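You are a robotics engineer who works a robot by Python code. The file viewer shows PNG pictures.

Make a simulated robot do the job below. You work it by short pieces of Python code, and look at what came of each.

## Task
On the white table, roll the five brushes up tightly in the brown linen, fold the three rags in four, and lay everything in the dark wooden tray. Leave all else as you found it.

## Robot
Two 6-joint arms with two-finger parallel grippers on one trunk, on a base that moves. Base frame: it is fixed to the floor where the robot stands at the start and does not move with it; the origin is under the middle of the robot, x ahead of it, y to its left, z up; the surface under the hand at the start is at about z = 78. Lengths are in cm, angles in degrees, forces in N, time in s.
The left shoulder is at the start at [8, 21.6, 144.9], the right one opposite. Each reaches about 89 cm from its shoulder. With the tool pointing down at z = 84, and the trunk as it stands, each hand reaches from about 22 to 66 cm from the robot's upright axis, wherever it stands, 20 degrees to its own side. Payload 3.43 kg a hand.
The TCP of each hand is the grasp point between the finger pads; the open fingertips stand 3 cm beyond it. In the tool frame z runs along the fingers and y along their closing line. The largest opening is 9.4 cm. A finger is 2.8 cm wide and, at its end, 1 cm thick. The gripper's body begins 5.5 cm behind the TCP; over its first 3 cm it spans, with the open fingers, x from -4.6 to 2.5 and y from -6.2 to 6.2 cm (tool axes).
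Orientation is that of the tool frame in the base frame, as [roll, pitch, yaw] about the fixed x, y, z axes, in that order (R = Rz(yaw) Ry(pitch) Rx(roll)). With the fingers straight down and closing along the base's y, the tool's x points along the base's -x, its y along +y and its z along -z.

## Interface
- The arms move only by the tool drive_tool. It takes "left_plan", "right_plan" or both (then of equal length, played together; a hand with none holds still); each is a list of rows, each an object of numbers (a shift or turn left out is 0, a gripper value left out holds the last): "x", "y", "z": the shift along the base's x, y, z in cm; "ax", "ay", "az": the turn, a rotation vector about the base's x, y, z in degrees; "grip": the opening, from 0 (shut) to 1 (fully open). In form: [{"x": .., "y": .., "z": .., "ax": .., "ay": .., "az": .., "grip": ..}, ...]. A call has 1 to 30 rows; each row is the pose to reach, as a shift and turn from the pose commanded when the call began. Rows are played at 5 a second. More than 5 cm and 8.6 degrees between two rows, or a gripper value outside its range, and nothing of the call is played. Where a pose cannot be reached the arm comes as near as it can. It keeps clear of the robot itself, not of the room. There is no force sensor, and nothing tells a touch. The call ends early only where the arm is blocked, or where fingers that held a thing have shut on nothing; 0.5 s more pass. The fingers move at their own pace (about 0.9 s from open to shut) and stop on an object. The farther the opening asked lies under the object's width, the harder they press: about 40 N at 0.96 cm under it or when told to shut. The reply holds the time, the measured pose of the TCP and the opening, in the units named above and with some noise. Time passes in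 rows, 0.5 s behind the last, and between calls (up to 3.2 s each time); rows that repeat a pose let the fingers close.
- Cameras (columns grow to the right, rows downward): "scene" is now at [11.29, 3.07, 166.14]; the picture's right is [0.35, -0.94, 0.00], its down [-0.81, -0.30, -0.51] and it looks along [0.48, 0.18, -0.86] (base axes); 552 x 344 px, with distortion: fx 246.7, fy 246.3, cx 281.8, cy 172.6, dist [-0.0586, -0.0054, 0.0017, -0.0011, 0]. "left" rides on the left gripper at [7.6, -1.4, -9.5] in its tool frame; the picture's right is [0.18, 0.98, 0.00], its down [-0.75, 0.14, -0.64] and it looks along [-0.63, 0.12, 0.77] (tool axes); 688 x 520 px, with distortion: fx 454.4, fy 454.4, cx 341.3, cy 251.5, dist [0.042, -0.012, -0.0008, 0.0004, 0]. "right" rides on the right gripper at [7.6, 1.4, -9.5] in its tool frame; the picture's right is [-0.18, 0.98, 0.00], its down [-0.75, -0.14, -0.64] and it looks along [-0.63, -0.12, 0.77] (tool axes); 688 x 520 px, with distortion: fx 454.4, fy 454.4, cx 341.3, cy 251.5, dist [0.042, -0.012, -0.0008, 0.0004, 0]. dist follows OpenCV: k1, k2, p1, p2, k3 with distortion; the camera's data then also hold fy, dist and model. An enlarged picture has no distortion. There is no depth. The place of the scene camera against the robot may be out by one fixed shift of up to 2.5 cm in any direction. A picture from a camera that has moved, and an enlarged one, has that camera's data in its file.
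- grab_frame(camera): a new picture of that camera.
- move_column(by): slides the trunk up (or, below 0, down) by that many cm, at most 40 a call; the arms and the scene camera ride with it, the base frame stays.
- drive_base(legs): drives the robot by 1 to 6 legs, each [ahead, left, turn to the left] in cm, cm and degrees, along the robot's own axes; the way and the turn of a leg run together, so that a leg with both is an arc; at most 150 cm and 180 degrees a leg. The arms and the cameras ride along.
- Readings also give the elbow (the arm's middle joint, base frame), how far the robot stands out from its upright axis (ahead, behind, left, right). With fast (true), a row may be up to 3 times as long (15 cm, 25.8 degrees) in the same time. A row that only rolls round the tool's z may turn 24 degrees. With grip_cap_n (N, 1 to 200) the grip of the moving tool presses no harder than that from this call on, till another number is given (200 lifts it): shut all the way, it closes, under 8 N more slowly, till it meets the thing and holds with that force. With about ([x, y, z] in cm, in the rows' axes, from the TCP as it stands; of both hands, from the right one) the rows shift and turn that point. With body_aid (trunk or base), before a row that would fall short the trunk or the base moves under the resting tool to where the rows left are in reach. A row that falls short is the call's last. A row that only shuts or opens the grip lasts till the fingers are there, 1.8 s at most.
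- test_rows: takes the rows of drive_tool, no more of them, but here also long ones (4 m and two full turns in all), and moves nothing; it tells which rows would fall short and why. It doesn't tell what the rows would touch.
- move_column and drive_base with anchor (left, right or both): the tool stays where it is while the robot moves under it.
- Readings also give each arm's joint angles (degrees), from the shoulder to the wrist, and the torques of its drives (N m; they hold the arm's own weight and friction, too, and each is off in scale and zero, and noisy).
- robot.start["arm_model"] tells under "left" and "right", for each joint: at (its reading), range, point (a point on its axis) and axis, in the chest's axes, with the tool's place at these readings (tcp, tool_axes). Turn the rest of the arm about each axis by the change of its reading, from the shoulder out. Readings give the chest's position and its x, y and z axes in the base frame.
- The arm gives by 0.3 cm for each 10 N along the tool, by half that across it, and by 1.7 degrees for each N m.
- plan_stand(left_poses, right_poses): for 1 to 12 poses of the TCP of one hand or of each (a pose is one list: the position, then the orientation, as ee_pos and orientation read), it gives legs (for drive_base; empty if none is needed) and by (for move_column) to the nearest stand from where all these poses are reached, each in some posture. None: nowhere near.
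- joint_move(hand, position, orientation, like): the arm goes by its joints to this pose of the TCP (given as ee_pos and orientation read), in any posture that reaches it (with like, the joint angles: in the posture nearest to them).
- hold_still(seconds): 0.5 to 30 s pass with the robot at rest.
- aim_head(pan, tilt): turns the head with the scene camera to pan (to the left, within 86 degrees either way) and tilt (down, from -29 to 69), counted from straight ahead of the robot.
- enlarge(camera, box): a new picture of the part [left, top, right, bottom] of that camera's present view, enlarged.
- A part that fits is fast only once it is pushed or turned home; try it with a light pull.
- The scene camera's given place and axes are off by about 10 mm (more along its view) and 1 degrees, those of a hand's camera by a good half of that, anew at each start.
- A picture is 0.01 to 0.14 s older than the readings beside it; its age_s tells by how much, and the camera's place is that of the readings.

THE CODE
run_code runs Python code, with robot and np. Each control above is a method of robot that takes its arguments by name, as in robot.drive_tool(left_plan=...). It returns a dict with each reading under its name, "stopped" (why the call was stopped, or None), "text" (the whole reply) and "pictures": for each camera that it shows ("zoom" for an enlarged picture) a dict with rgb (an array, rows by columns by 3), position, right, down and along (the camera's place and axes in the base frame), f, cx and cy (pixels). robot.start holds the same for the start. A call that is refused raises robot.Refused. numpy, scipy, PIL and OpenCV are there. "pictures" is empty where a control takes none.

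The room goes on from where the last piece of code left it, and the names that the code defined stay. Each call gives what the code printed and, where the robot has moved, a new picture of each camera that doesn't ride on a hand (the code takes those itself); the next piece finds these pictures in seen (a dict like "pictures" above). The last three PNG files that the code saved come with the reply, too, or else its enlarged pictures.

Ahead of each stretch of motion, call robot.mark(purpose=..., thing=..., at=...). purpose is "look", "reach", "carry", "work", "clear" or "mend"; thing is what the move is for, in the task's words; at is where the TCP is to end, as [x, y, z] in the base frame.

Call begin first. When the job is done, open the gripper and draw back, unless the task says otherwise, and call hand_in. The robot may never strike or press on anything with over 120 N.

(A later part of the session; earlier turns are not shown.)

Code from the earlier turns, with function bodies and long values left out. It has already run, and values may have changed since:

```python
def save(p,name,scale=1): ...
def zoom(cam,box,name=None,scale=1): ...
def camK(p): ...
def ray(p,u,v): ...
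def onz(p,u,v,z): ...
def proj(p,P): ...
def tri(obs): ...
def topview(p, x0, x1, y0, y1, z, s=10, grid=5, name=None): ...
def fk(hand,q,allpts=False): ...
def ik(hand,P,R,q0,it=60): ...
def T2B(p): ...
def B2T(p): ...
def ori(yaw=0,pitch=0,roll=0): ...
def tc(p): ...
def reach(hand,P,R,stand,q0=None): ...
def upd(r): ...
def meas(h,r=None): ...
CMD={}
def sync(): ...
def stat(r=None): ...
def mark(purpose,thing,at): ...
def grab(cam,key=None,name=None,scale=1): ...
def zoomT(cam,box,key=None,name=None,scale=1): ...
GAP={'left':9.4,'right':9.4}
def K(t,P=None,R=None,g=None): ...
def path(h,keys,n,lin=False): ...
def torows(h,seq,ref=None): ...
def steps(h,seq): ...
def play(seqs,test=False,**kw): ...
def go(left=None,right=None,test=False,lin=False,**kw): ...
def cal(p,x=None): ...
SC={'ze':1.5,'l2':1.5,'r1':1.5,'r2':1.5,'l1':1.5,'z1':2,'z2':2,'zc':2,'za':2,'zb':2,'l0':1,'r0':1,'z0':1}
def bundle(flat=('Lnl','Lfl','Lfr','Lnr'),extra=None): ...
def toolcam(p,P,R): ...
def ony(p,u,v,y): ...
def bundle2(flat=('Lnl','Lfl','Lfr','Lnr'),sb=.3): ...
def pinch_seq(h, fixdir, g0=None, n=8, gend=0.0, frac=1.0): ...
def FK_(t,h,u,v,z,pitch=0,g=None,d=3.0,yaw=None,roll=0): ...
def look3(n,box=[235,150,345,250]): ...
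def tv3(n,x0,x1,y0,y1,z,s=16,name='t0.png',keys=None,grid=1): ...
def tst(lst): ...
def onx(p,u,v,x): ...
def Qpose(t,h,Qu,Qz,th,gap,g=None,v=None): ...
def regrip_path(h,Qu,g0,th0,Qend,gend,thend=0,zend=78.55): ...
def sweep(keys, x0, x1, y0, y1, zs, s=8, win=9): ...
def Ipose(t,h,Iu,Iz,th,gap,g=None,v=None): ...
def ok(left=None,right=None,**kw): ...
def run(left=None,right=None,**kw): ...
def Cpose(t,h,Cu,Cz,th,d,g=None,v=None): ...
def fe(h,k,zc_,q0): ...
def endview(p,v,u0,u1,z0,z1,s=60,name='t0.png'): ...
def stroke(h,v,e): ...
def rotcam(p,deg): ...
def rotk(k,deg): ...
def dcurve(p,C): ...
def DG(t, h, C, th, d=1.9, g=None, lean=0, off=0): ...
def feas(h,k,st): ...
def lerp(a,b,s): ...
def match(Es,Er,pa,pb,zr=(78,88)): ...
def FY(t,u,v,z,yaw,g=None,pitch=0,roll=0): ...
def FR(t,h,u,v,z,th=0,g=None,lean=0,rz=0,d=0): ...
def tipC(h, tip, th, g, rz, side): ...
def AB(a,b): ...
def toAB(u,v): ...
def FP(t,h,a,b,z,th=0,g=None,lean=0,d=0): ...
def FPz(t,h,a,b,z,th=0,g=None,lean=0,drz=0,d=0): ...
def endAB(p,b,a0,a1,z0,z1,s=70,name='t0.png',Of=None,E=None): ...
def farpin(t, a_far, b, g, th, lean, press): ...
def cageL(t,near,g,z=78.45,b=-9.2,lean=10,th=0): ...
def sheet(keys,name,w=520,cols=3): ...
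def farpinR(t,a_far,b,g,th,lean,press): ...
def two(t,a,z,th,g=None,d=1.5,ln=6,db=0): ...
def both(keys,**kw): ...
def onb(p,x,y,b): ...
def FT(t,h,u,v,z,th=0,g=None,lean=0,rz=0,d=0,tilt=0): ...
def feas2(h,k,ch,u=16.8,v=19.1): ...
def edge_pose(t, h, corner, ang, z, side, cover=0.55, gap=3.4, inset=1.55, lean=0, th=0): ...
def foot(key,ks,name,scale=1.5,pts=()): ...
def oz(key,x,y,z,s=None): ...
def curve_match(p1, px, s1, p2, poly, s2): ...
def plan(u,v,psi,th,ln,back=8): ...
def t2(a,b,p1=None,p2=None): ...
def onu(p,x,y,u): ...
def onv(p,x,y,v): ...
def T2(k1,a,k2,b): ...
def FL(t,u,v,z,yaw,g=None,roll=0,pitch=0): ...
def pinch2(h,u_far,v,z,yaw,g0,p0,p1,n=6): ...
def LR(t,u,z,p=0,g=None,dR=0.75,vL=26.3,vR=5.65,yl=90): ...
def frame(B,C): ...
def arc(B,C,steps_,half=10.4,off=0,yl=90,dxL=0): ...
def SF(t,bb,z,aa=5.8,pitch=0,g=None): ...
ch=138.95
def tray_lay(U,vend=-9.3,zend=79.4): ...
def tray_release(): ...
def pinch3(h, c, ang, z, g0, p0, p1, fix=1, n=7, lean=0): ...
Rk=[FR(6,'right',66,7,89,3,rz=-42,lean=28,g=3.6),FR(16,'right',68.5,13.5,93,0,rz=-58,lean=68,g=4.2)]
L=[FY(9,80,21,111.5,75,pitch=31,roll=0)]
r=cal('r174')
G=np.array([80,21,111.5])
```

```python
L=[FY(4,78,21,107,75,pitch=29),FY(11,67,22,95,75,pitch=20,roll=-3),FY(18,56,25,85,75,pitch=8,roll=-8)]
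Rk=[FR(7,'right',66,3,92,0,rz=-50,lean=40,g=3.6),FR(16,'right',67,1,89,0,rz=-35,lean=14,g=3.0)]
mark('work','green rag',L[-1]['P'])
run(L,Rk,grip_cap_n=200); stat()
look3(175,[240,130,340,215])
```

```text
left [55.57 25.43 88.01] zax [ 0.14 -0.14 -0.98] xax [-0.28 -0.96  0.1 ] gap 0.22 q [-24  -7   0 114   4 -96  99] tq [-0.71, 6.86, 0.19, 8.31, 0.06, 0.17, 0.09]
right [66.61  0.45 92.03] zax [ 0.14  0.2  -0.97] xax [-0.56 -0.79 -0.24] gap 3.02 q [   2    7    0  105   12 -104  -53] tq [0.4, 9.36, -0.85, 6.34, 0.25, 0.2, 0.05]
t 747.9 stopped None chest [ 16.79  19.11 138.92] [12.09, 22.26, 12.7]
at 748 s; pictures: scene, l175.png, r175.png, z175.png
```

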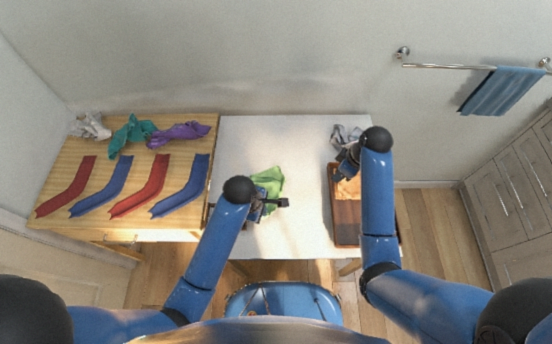

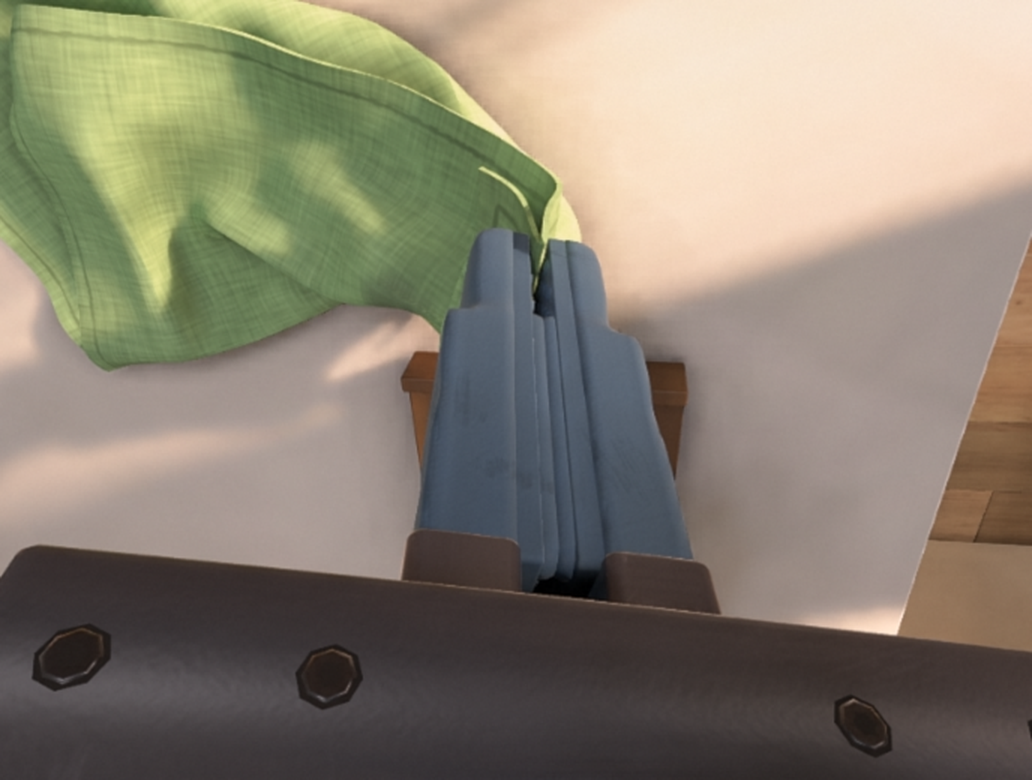

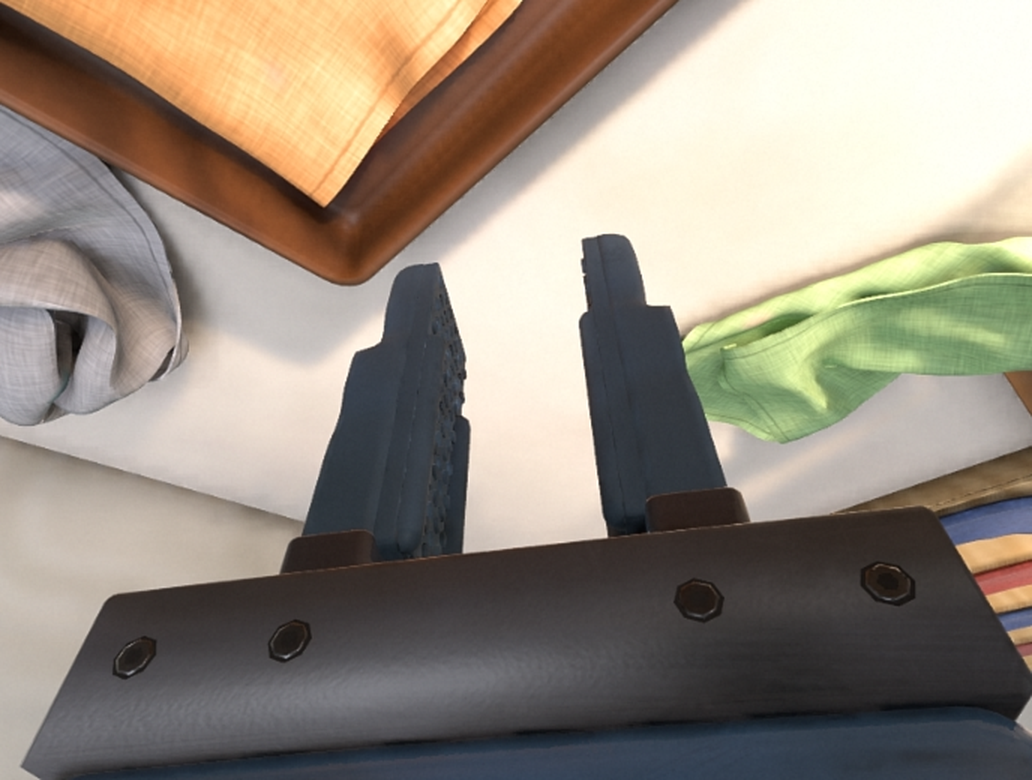

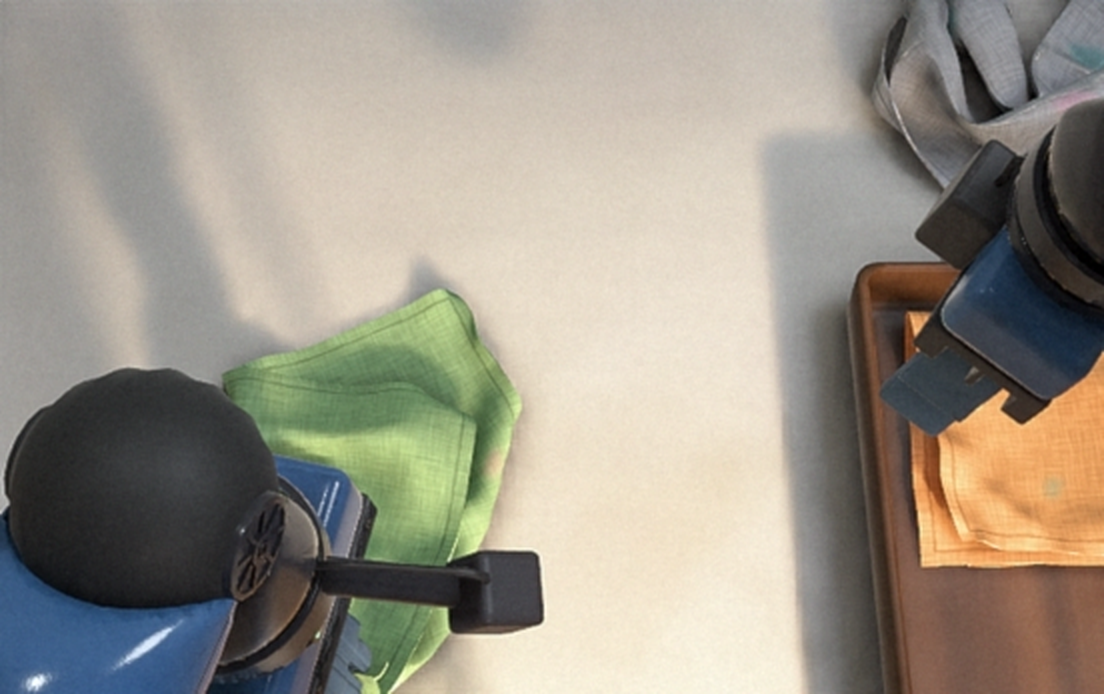

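```python
Ag,e=tri([(cal('l175'),12/1.5,7/1.5),(cal('z175'),476/2,420/2),(cal('r175'),722/1.5,346/1.5)]); print(Ag,e)
for px in [(120,12),(230,30),(400,85)]: print(curve_match(cal('l175'),px,1.5,cal('r175'),[(722,346),(770,340),(810,322),(860,300),(930,283),(1030,272)],1.5))
print('side',curve_match(cal('l175'),(8,120),1.5,cal('z175'),[(476,420),(440,402),(410,382),(340,385),(280,378)],2))
for rz in (60,70,80,88): print(rz,feas2('right',FR(0,'right',70,21,78,0,rz=rz),ch))
```

```text
[70.19 19.61 78.71] [0.21, 0.1, 0.11]
(array([66.8 , 19.91, 79.49]), np.float64(0.01), array([792.56, 329.85]))
(array([64.08, 20.45, 79.3 ]), np.float64(0.0), array([853.59, 302.82]))
(array([59.56, 21.78, 80.13]), np.float64(0.01), array([981.28, 277.36]))
side (array([71.77, 22.46, 79.07]), np.float64(0.0), array([412.31, 383.54]))
60 (array([ -27,   27,    0,   57,    0,  -84, -123]), np.float64(0.0))
70 (array([ -27,   27,    0,   57,    0,  -84, -133]), np.float64(0.01))
80 (array([ -27,   27,    0,   57,    0,  -84, -143]), np.float64(0.0))
88 (array([ -27,   27,    0,   57,    0,  -84, -151]), np.float64(0.0))
at 748 s; pictures: none, as the robot has not moved
```

```python
Ag=(70.2,19.6)
Rk=[FR(8,'right',70,12,87,0,rz=25,lean=6,g=3.0),edge_pose(16,'right',Ag,82,82.5,1,cover=0.7,gap=3.0,inset=1.6),edge_pose(21,'right',Ag,82,78.0,1,cover=0.7,gap=3.0,inset=1.6)]
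mark('reach','green rag',Rk[-1]['P'])
if ok(None,Rk):
    run(None,Rk,grip_cap_n=200); stat(); grab('right','r176','r176.png',1.5); grab('left','l176','l176.png',1.0)
```

```text
right hand would fall short: row 19, 20, 21 (row 19: the arm would meet the other arm; short by 1.3 cm and 0.0 degrees; the last pose is in reach with the trunk moved by -5.0 cm; with body_aid the robot looks for a place from which the rows are in reach)
at 748 s; pictures: scene
```

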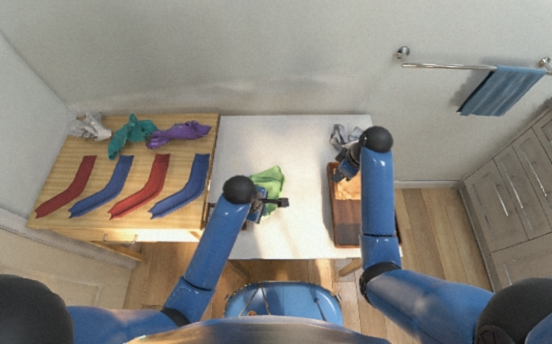

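```python
L=[FY(10,56,25.3,85,80,pitch=8,roll=-36)]
if ok(L,Rk):
    run(L,Rk,grip_cap_n=200); stat(); grab('right','r176','r176.png',1.5); grab('left','l176','l176.png',1.0)
```

```text
left [55.69 27.04 87.57] zax [ 0.11 -0.58 -0.8 ] xax [-0.25 -0.8   0.55] gap 0.22 q [ -3 -11   0 110  35 -89  83] tq [-0.55, 5.49, 0.21, 8.13, 0.79, 0.41, 0.03]
right [68.92 22.09 81.29] zax [ 0. -0. -1.] xax [ 0.99 -0.14  0.  ] gap 3.02 q [ -29   26    0   60    0  -86 -143] tq [-0.05, 13.31, -0.99, 4.84, 0.01, 0.01, 0.07]
t 752.4 stopped None chest [ 16.73  19.11 138.93] [12.09, 22.26, 12.7]
at 753 s; pictures: scene, r176.png, l176.png
```

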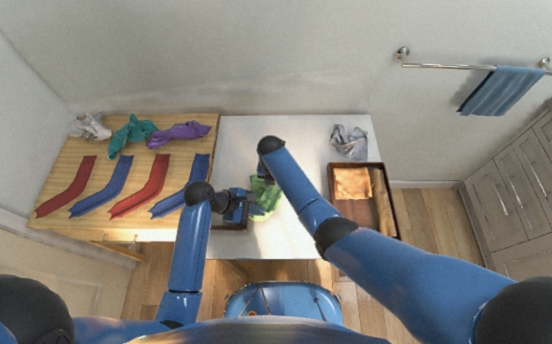

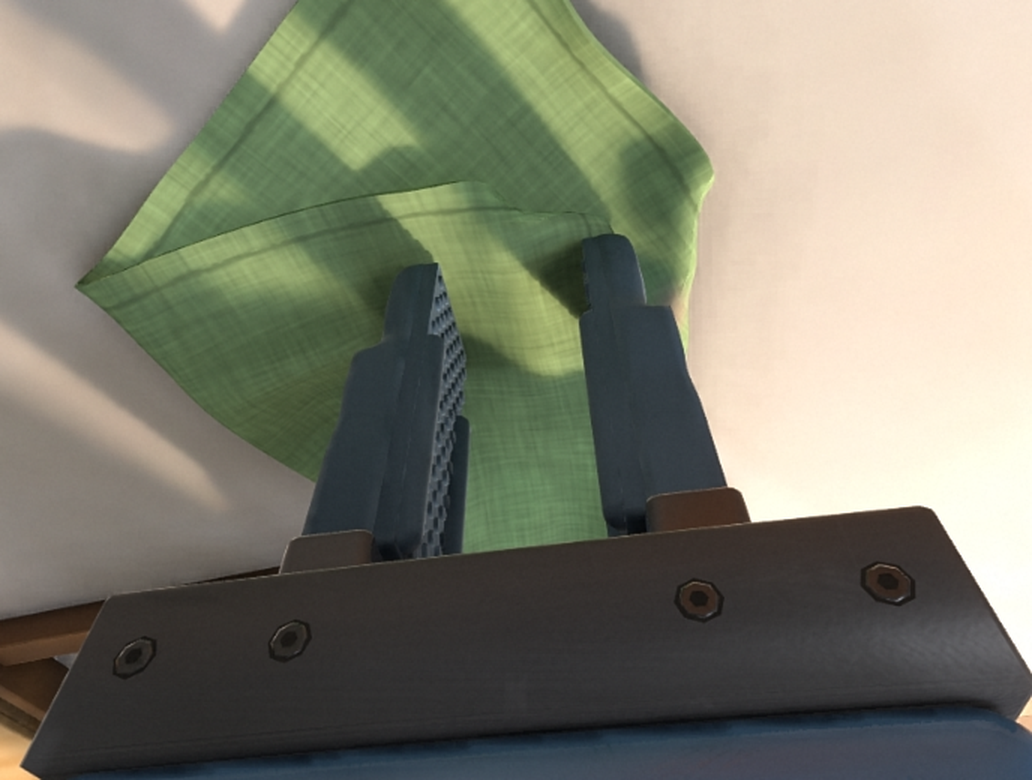

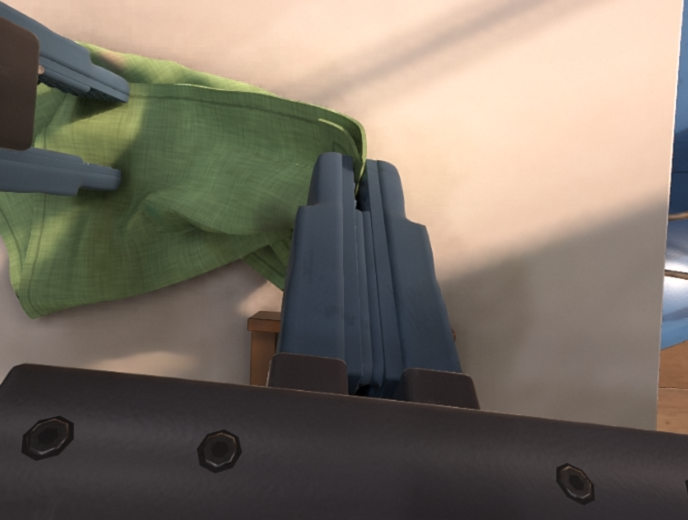

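```python
P,R=CMD['right']; c=P+3*R[:,2]; GAP['right']=3.0
play({'right':pinch3('right',c,82,77.97,3.0,0.3,1.5)},grip_cap_n=200); stat()
grab('right','r177','r177.png',1.5)
```

```text
left [55.67 27.02 87.56] zax [ 0.11 -0.58 -0.8 ] xax [-0.25 -0.8   0.55] gap 0.22 q [ -3 -11   0 110  35 -89  83] tq [-0.19, 5.13, 0.33, 8.53, 0.72, 0.26, 0.04]
right [69.13 23.36 81.3 ] zax [ 0.    0.02 -1.  ] xax [ 0.99 -0.14  0.  ] gap 0.3 q [ -30   27    0   58    1  -84 -142] tq [-0.41, 13.09, -0.9, 4.73, 0.25, 0.16, 0.07]
t 754.5 stopped None chest [ 16.74  19.09 138.92] [12.09, 22.26, 12.7]
at 755 s; pictures: scene, r177.png
```

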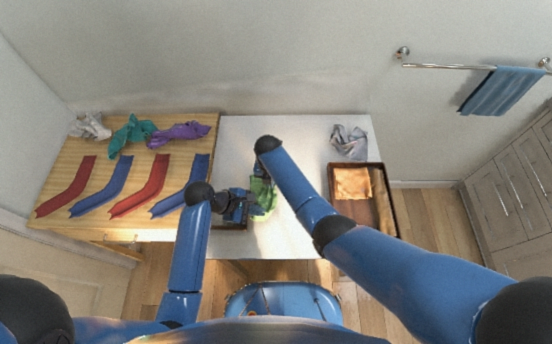

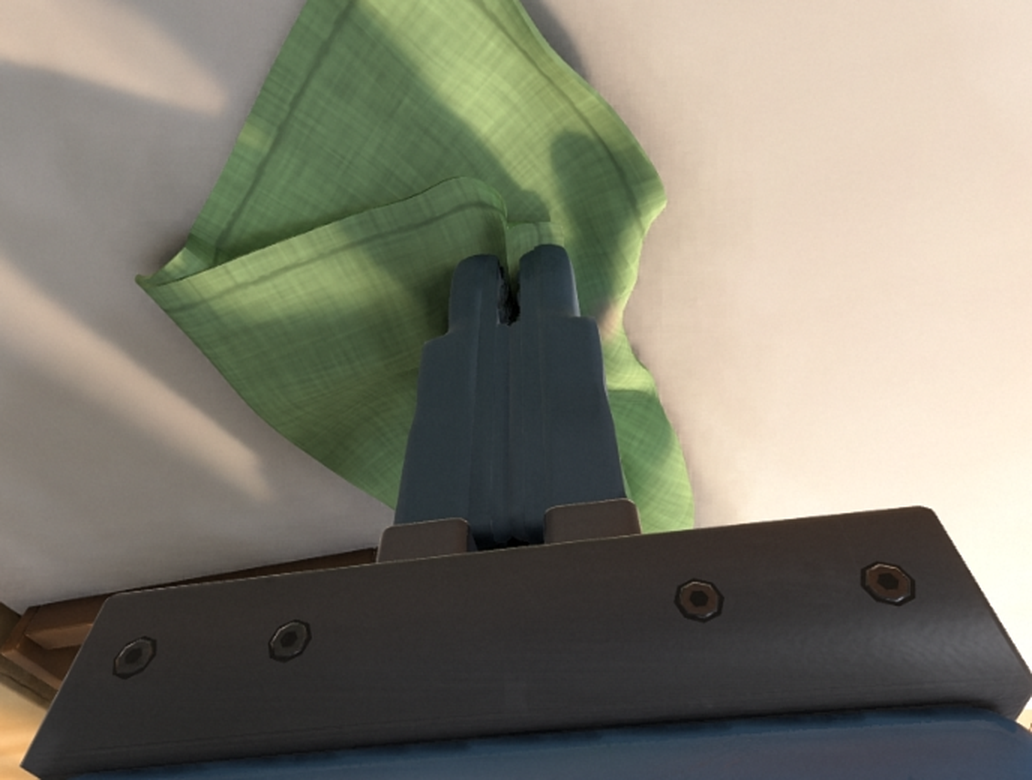

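```python
L=[FY(6,56,25.5,90,84,pitch=14,roll=-38),FY(20,59,23.2,104.5,90,pitch=33,roll=-45)]
Rk=[FR(5,'right',69.5,21,85,3,rz=68),FY(12,66.5,12.5,95,122,pitch=18,roll=6),FY(20,59,6.4,103.5,90,pitch=33,roll=10)]
sL,sR=path('left',L,20),path('right',Rk,20)
print([round(float(np.linalg.norm(a[0]+3*a[1][:,2]-b[0]-3*b[1][:,2])),1) for a,b in zip(sL,sR)])
mark('work','green rag',Rk[-1]['P'])
if ok(L,Rk):
    run(L,Rk,grip_cap_n=200); stat(); look3(178,[225,120,345,225])
```

```text
[14.9, 14.8, 14.7, 14.7, 14.8, 14.9, 15.0, 15.0, 15.0, 15.2, 15.3, 15.4, 15.4, 15.4, 15.5, 15.7, 16.0, 16.4, 16.7, 16.8]
left [ 57.81  25.06 106.38] zax [ 0.38 -0.71 -0.59] xax [-0.39 -0.7   0.6 ] gap 0.22 q [ -2 -10   0 136  44 -92  94] tq [1.01, 4.91, 0.3, 7.96, -0.56, 0.98, 0.04]
right [ 57.35   6.05 106.13] zax [ 0.54  0.18 -0.82] xax [ 0.09 -0.98 -0.16] gap 0.27 q [ -12  -10    0  146    4 -102  -78] tq [2.64, 3.0, -0.77, 5.62, -1.27, 0.44, 0.04]
t 759.0 stopped None chest [ 16.77  19.11 138.92] [12.09, 22.26, 12.7]
at 759 s; pictures: scene, l178.png, r178.png, z178.png
```

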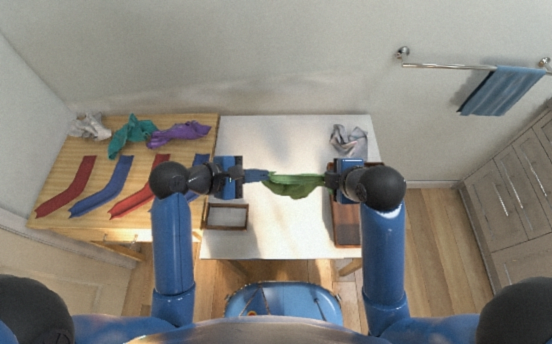

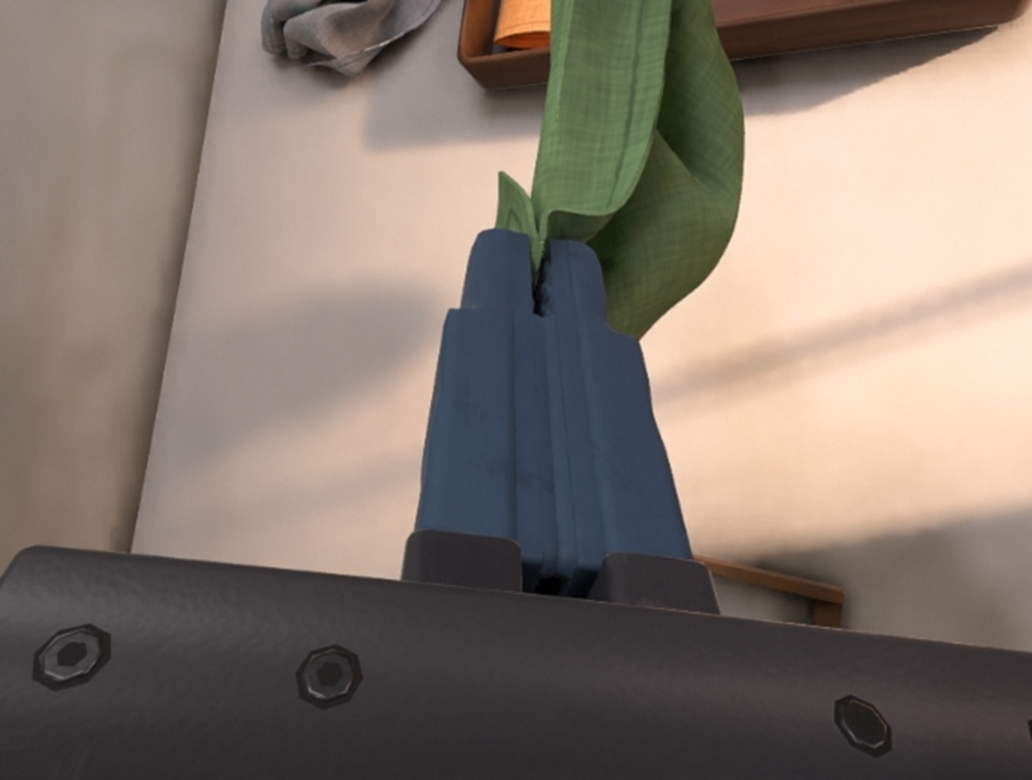

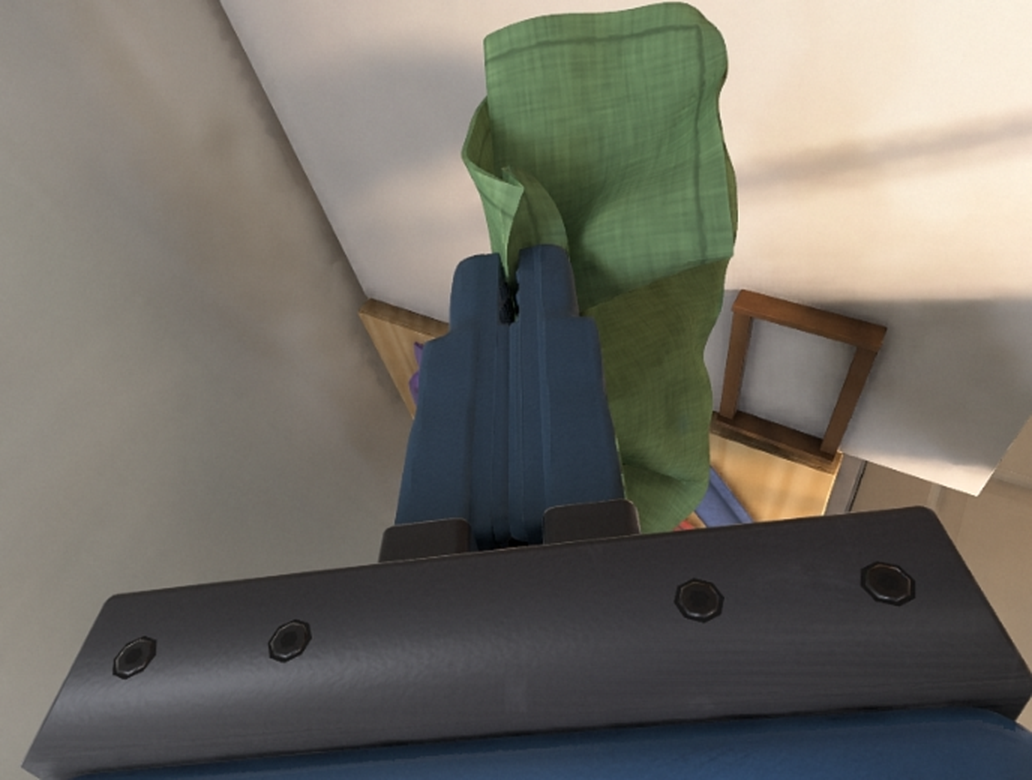

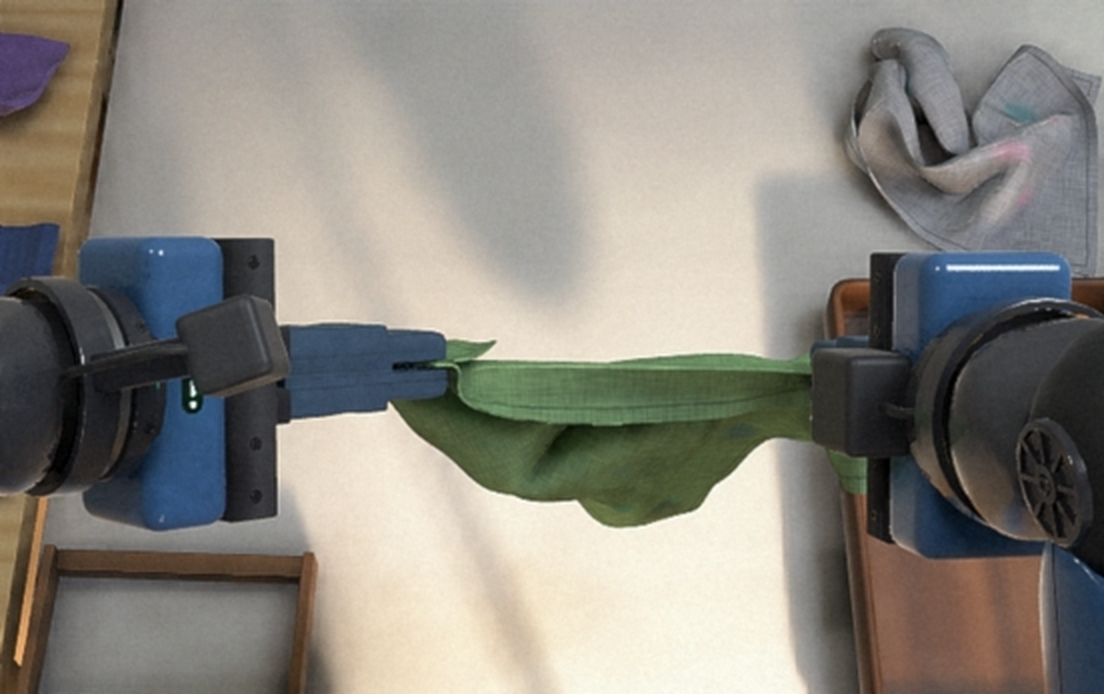

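```python
L=[FY(5,61,23.0,100,90,pitch=28,roll=-45),FY(18,79,23.0,81.5,90,pitch=5,roll=-42)]
Rk=[FY(5,61,6.9,99,90,pitch=28,roll=10),FY(18,79,6.9,80.6,90,pitch=5,roll=4)]
mark('mend','green rag',Rk[-1]['P'])
run(L,Rk,grip_cap_n=200); stat(); look3(179,[235,125,345,215])
```

```text
left [78.76 24.96 83.78] zax [ 0.06 -0.67 -0.74] xax [-0.06 -0.74  0.67] gap 0.22 q [ -2  33   0  42  44 -74  78] tq [-0.02, 17.31, 0.34, 7.84, 0.48, 0.12, -0.02]
right [78.71  6.76 83.69] zax [ 0.09  0.07 -0.99] xax [ 0.01 -1.   -0.07] gap 0.27 q [ -8  30   0  58   3 -82 -82] tq [1.53, 15.83, -0.9, 6.39, -0.42, -0.05, 0.03]
t 763.4 stopped None chest [ 16.84  19.11 138.92] [12.09, 22.26, 12.7]
at 763 s; pictures: scene, l179.png, r179.png, z179.png
```

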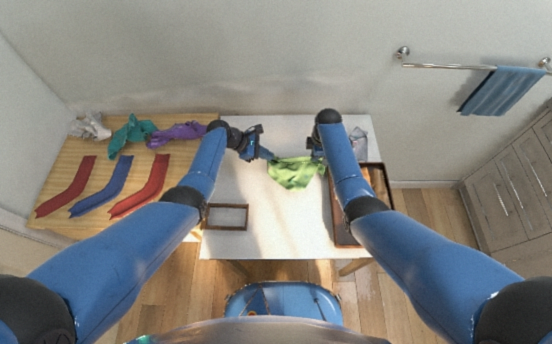

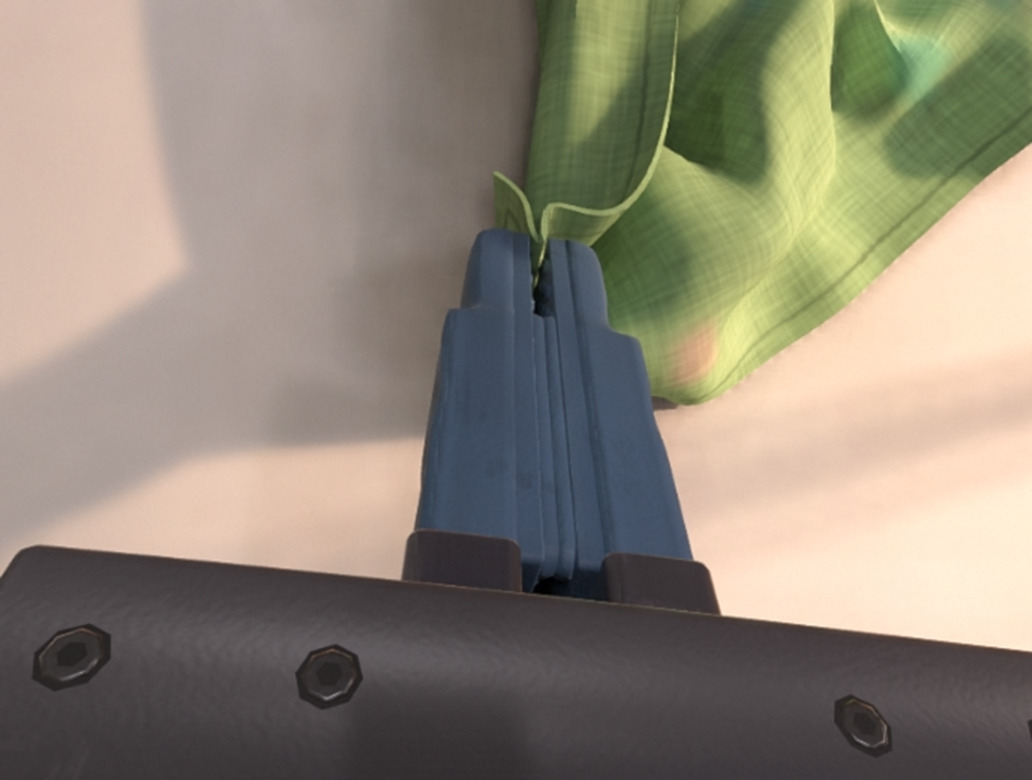

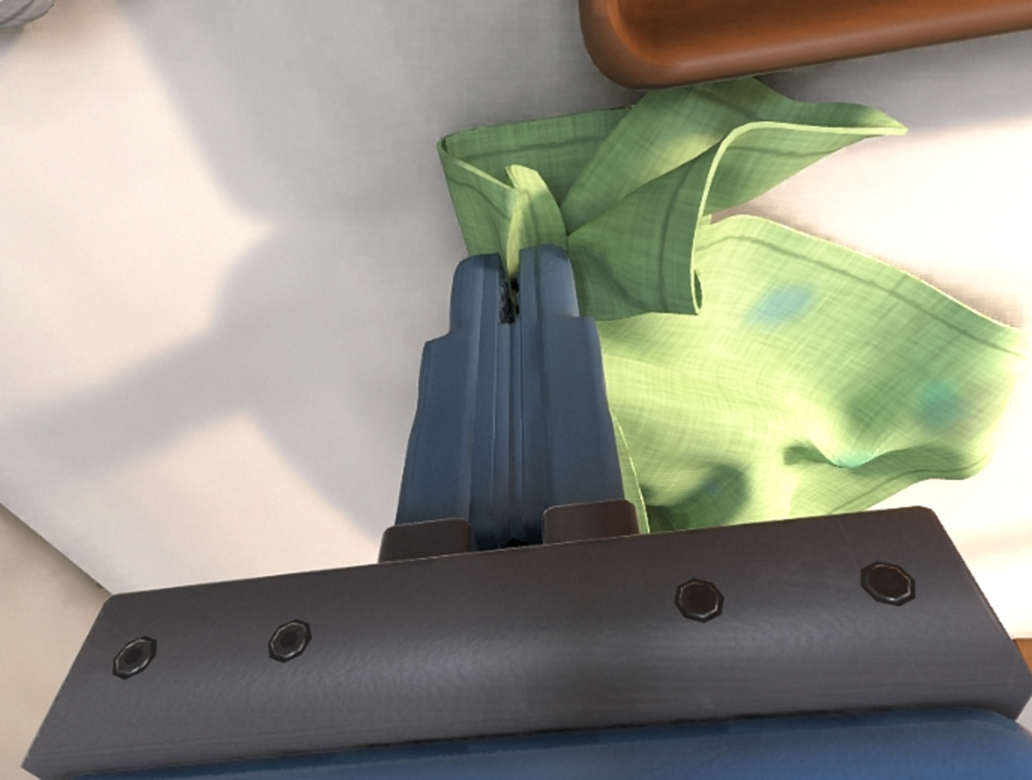

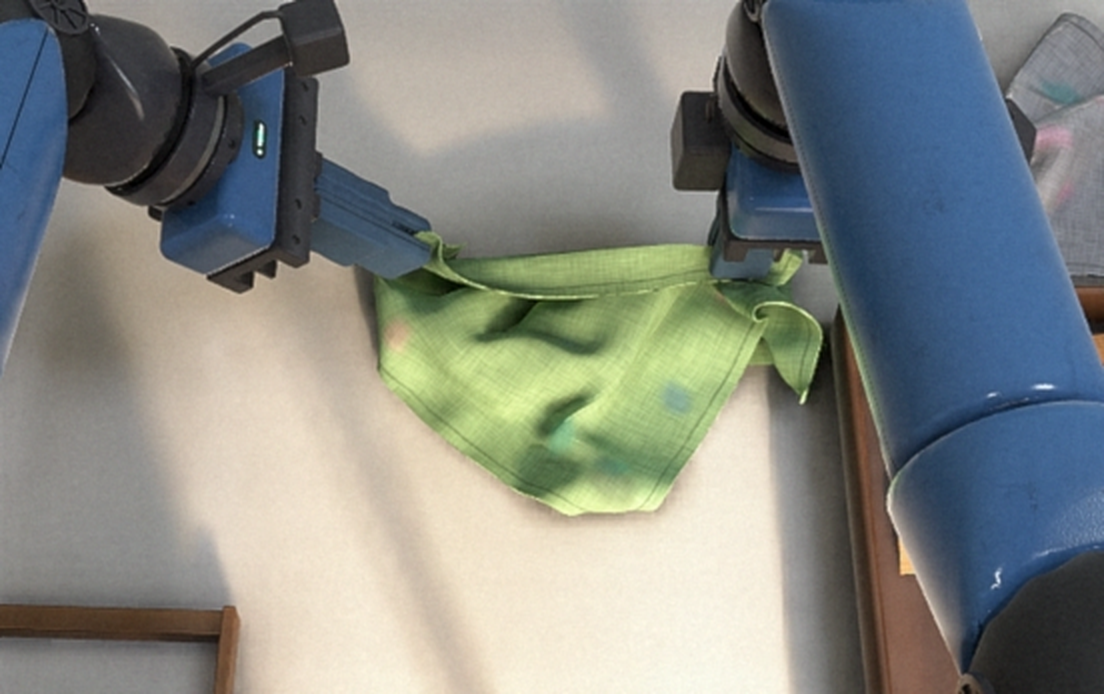

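```python
zoomT('scene',[268,165,318,200],'y179','y179.png',1.8); SC['y179']=1.8
zoomT('right',[520,120,688,360],'rz179','rz179.png',1.5); SC['rz179']=1.5
print(oz('z179',570,515,78.8),oz('z179',660,510,78.8),oz('z179',380,370,78.5),oz('z179',480,460,78.4),T2('z179',(803,403),'r179',(905,130)))
```

```text
[65.87 15.36 78.8 ] [66.12 11.15 78.8 ] [73.8  24.48 78.5 ] [68.94 19.57 78.4 ] (array([71.17,  4.3 , 80.02]), [0.08, 0.08])
at 763 s; pictures: y179.png, rz179.png
```

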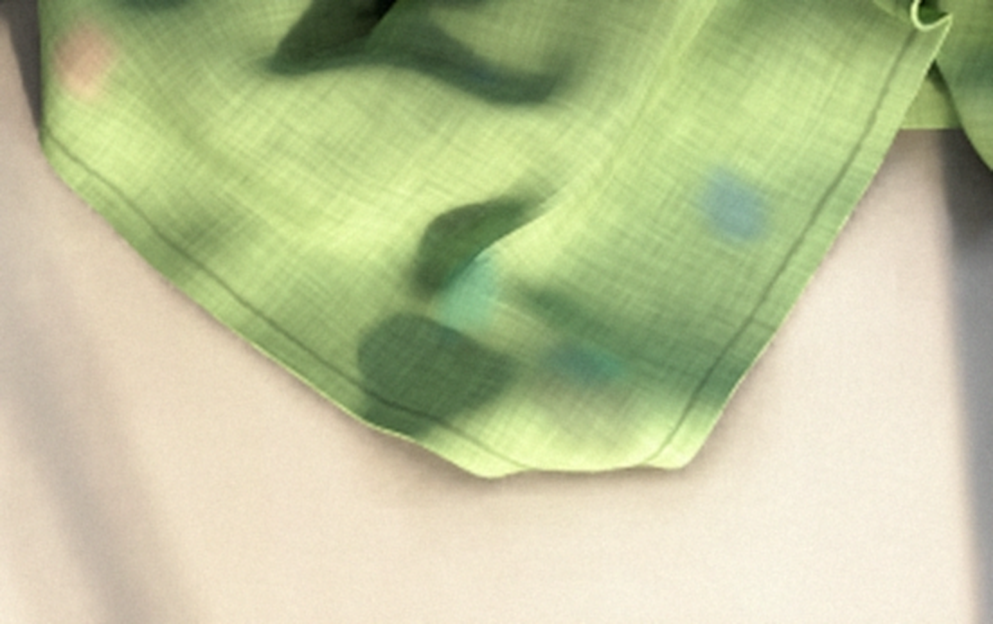

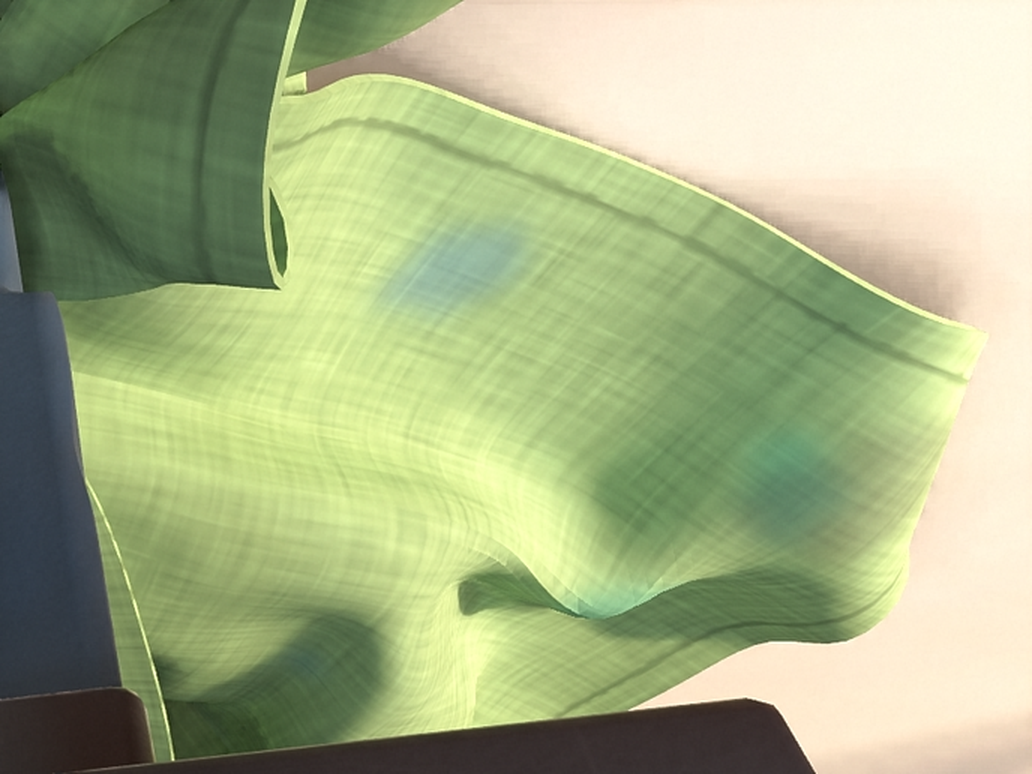

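```python
GAP['left']=0.22; GAP['right']=0.27
mark('clear','green rag',(68,14,87))
L=[FY(3,79,23.2,81.6,90,pitch=5,roll=-42,g=2.6),FY(8,77,25,86.5,66,pitch=8,roll=-28,g=3.2),FR(21,'left',67.5,14.5,84.5,2,rz=52,g=3.2)]
Rk=[FY(3,79,6.9,80.8,90,pitch=5,roll=4,g=2.6),FY(7,79,6,86,90,pitch=6,roll=6,g=3.2),FY(16,75,-5,89,100,pitch=10,roll=14,g=3.2)]
run(L,Rk,grip_cap_n=200); stat(); look3(180,[255,130,345,210])
```

```text
left [67.44 14.31 87.55] zax [ 0.03  0.03 -1.  ] xax [-0.79  0.62 -0.  ] gap 3.21 q [-33  24   0  74  -2 -98  -6] tq [-0.45, 14.56, 0.22, 8.79, -0.03, 0.01, 0.09]
right [74.5  -5.69 91.94] zax [ 0.17  0.24 -0.96] xax [ 0.21 -0.96 -0.2 ] gap 3.19 q [  10   19    0   87   16  -99 -107] tq [0.47, 13.54, -0.87, 6.36, 0.3, 0.14, 0.02]
t 773.2 stopped None chest [ 16.81  19.08 138.92] [12.09, 22.26, 12.7]
at 773 s; pictures: scene, l180.png, r180.png, z180.png
```

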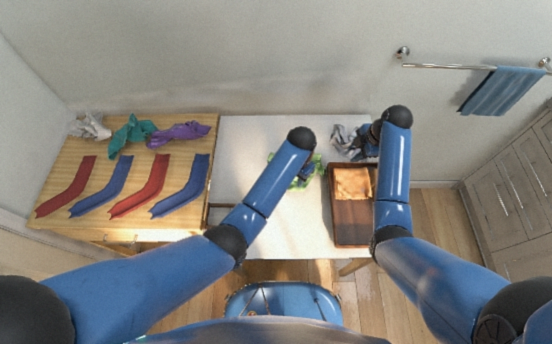

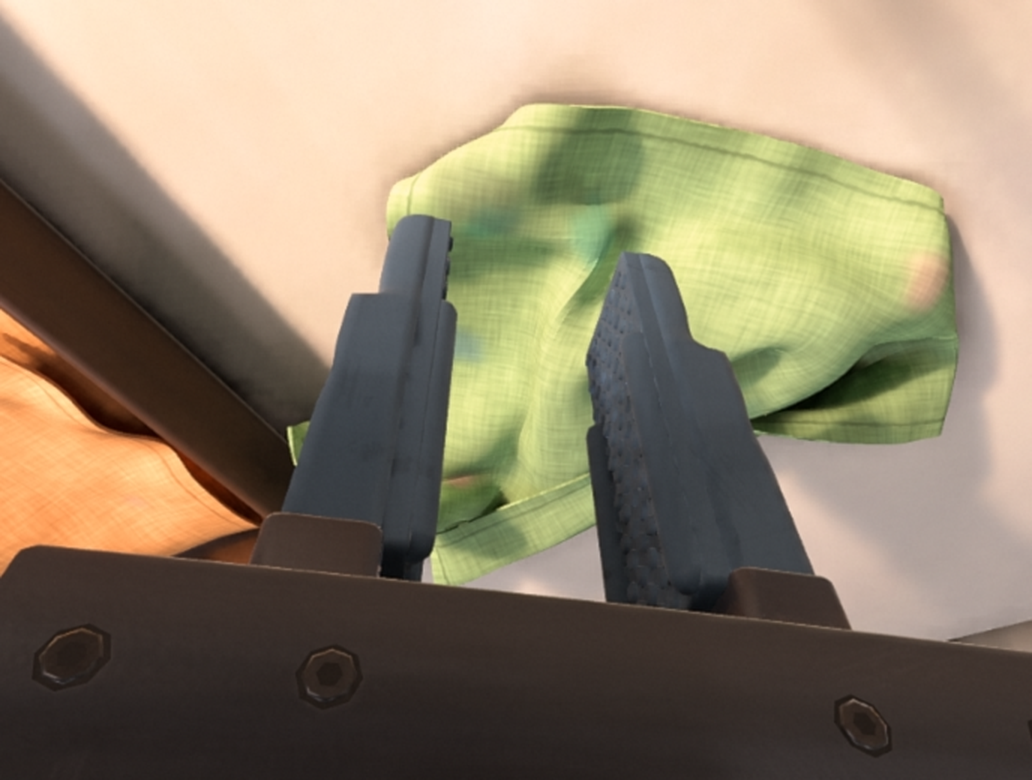

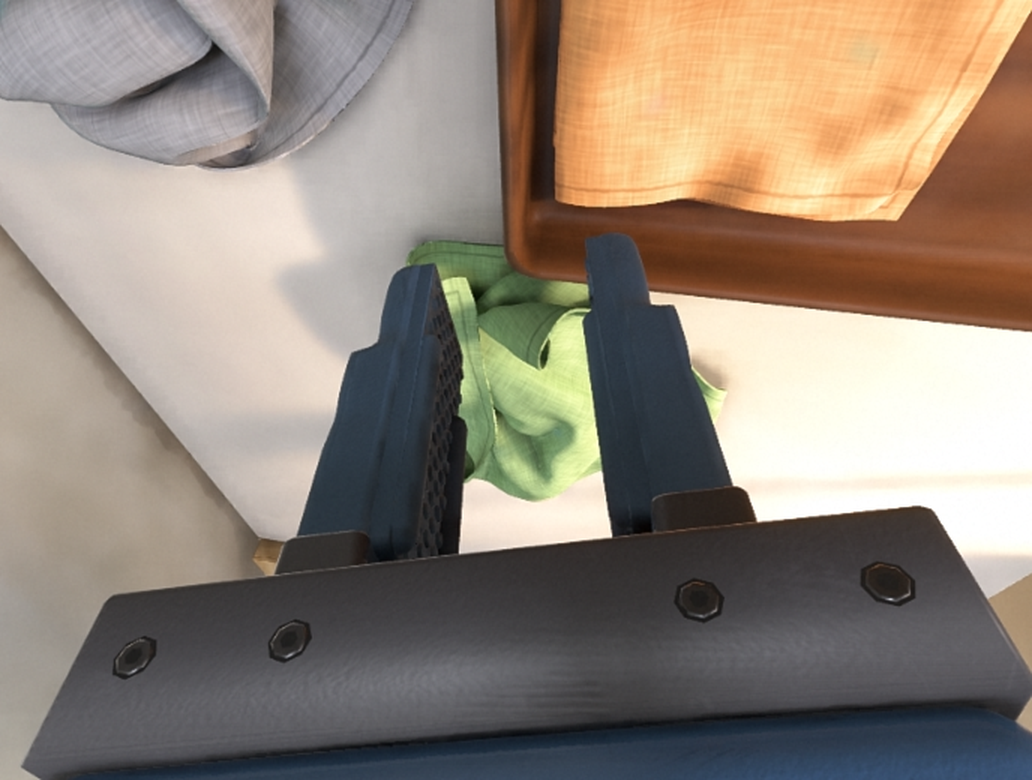

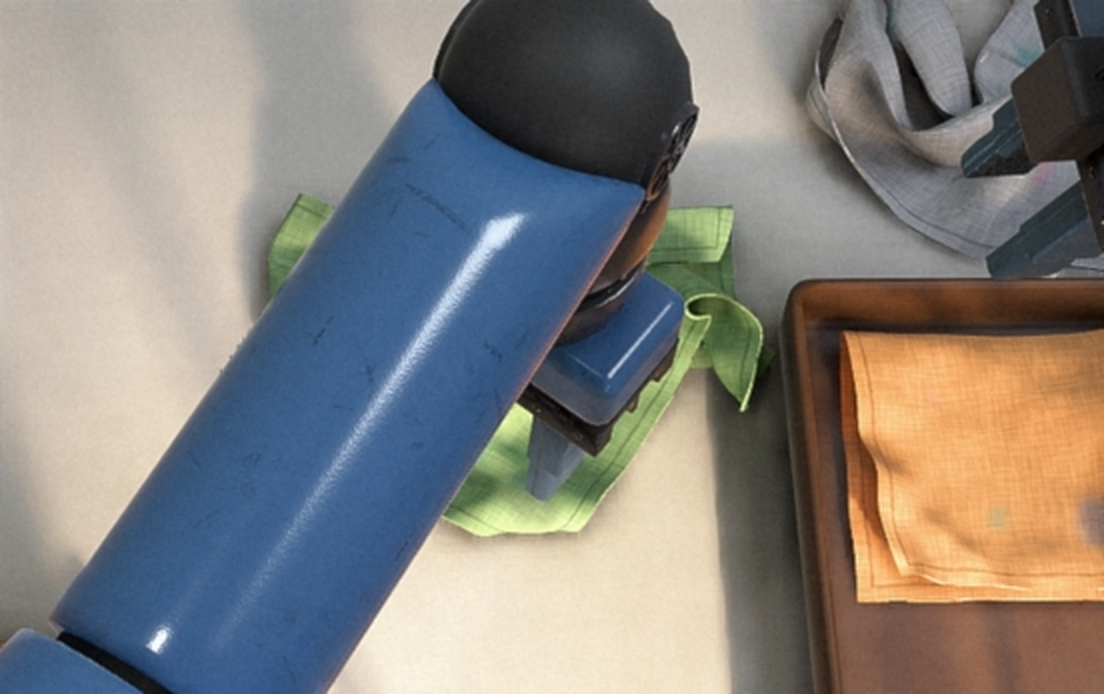

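```python
e0,er=T2('l180',(390,187),'z180',(580,531)); e1,er1=T2('l180',(527,104),'z180',(480,536)); print(e0,er,e1,er1)
for px in [(620,470),(660,410),(690,360)]: print(oz('z180',*px,78.8),oz('z180',*px,79.5))
print(oz('l180',700,120,78.4),oz('l180',940,197,78.5))
```

```text
[66.05 11.41 79.1 ] [0.09, 0.09] [66.18 15.49 78.21] [0.07, 0.07]
[68.9   9.62 78.8 ] [68.56  9.7  79.5 ]
[71.76  7.77 78.8 ] [71.39  7.86 79.5 ]
[74.2   6.32 78.8 ] [73.81  6.43 79.5 ]
[68.67 19.26 78.4 ] [74.02 24.6  78.5 ]
at 773 s; pictures: none, as the robot has not moved
```

```python
Ev=(63.9,12.85)
k1=edge_pose(8,'left',Ev,57,78.02,-1,cover=0.6,gap=3.2,inset=4.6); k0=edge_pose(4,'left',Ev,57,81,-1,cover=0.6,gap=3.2,inset=4.6)
mark('reach','green rag',k1['P'])
run([k0,k1],None,grip_cap_n=200); stat(); grab('left','l181a','l181a.png',1.2)
P,R=CMD['left']; c=P+3*R[:,2]
play({'left':pinch3('left',c,57,78.02,3.2,-0.2,0.3)},grip_cap_n=200); stat()
grab('left','l181','l181.png',1.2)
```

```text
left [69.01 12.1  81.23] zax [ 0.  0. -1.] xax [-0.84  0.55 -0.  ] gap 3.21 q [-33  30   0  52   0 -82   0] tq [-0.61, 15.87, 0.15, 7.2, 0.11, 0.22, -0.03]
right [74.49 -5.68 91.96] zax [ 0.17  0.24 -0.96] xax [ 0.21 -0.96 -0.2 ] gap 3.19 q [  10   19    0   87   16  -99 -107] tq [0.4, 13.73, -0.84, 6.01, 0.3, 0.2, 0.01]
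t 775.1 stopped None chest [ 16.78  19.1  138.93] [12.09, 22.26, 12.7]
left [69.76 13.3  81.22] zax [ 0. -0. -1.] xax [-0.84  0.54 -0.  ] gap 0.19 q [-31  31   0  52   0 -82  -2] tq [0.11, 14.88, 0.39, 6.94, -0.11, 0.03, -0.08]
right [74.47 -5.69 91.96] zax [ 0.17  0.24 -0.96] xax [ 0.21 -0.96 -0.2 ] gap 3.19 q [  10   19    0   87   16  -99 -107] tq [0.4, 13.72, -0.9, 6.32, 0.31, 0.13, 0.04]
t 778.1 stopped None chest [ 16.76  19.09 138.92] [12.09, 22.26, 12.7]
at 778 s; pictures: scene, l181a.png, l181.png
```

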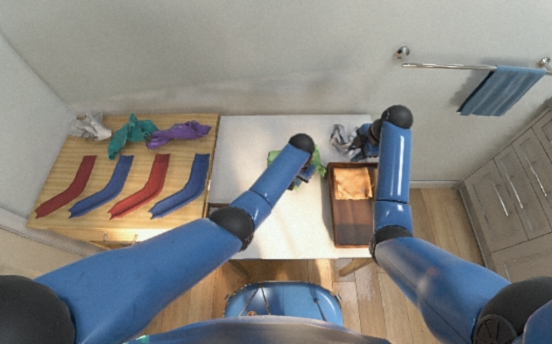

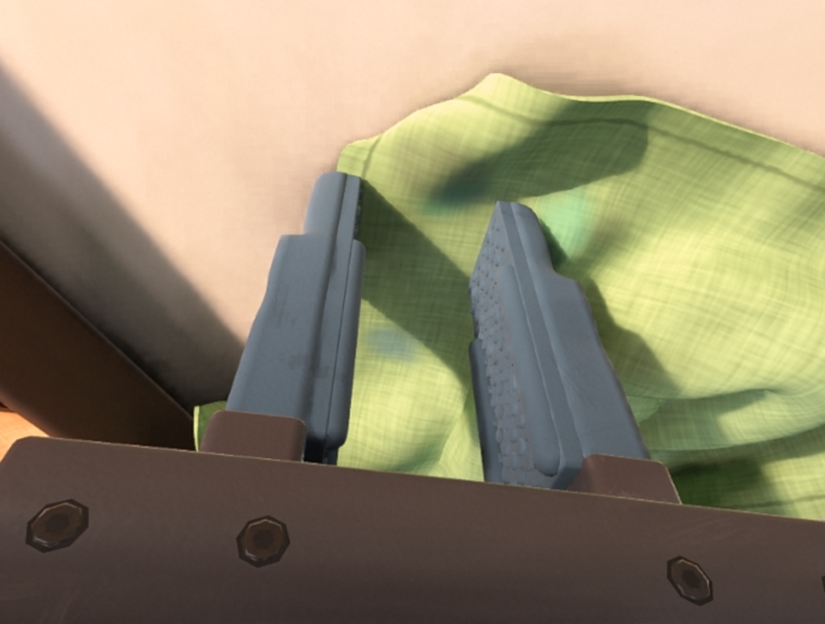

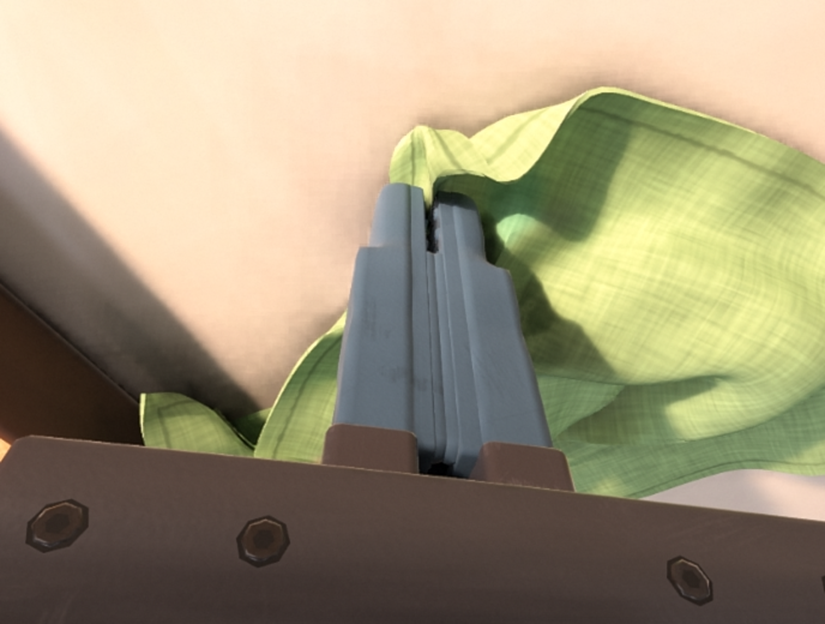

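```python
L=[FR(3,'left',68.5,14.3,80,0,rz=56),FR(13,'left',58,22.5,82,3,rz=48,lean=6)]
Rk=[FY(13,73,1,88,122,pitch=4,roll=8,g=3.2)]
mark('work','green rag',L[-1]['P'])
run(L,Rk,grip_cap_n=200); stat(); look3(182,[245,135,345,215])
```

```text
left [57.64 22.58 85.06] zax [ 0.11 -0.03 -0.99] xax [-0.74  0.67 -0.11] gap 0.19 q [-30  -1   0 102  -2 -95 -13] tq [-1.07, 8.63, 0.34, 8.57, -0.09, 0.2, 0.02]
right [72.75  0.69 91.06] zax [ 0.07  0.14 -0.99] xax [ 0.53 -0.84 -0.08] gap 3.19 q [   0   18    0   88    8 -102 -120] tq [0.62, 13.65, -0.82, 6.23, 0.16, 0.06, 0.06]
t 781.0 stopped None chest [ 16.79  19.11 138.92] [12.09, 22.26, 12.7]
at 781 s; pictures: scene, l182.png, r182.png, z182.png
```

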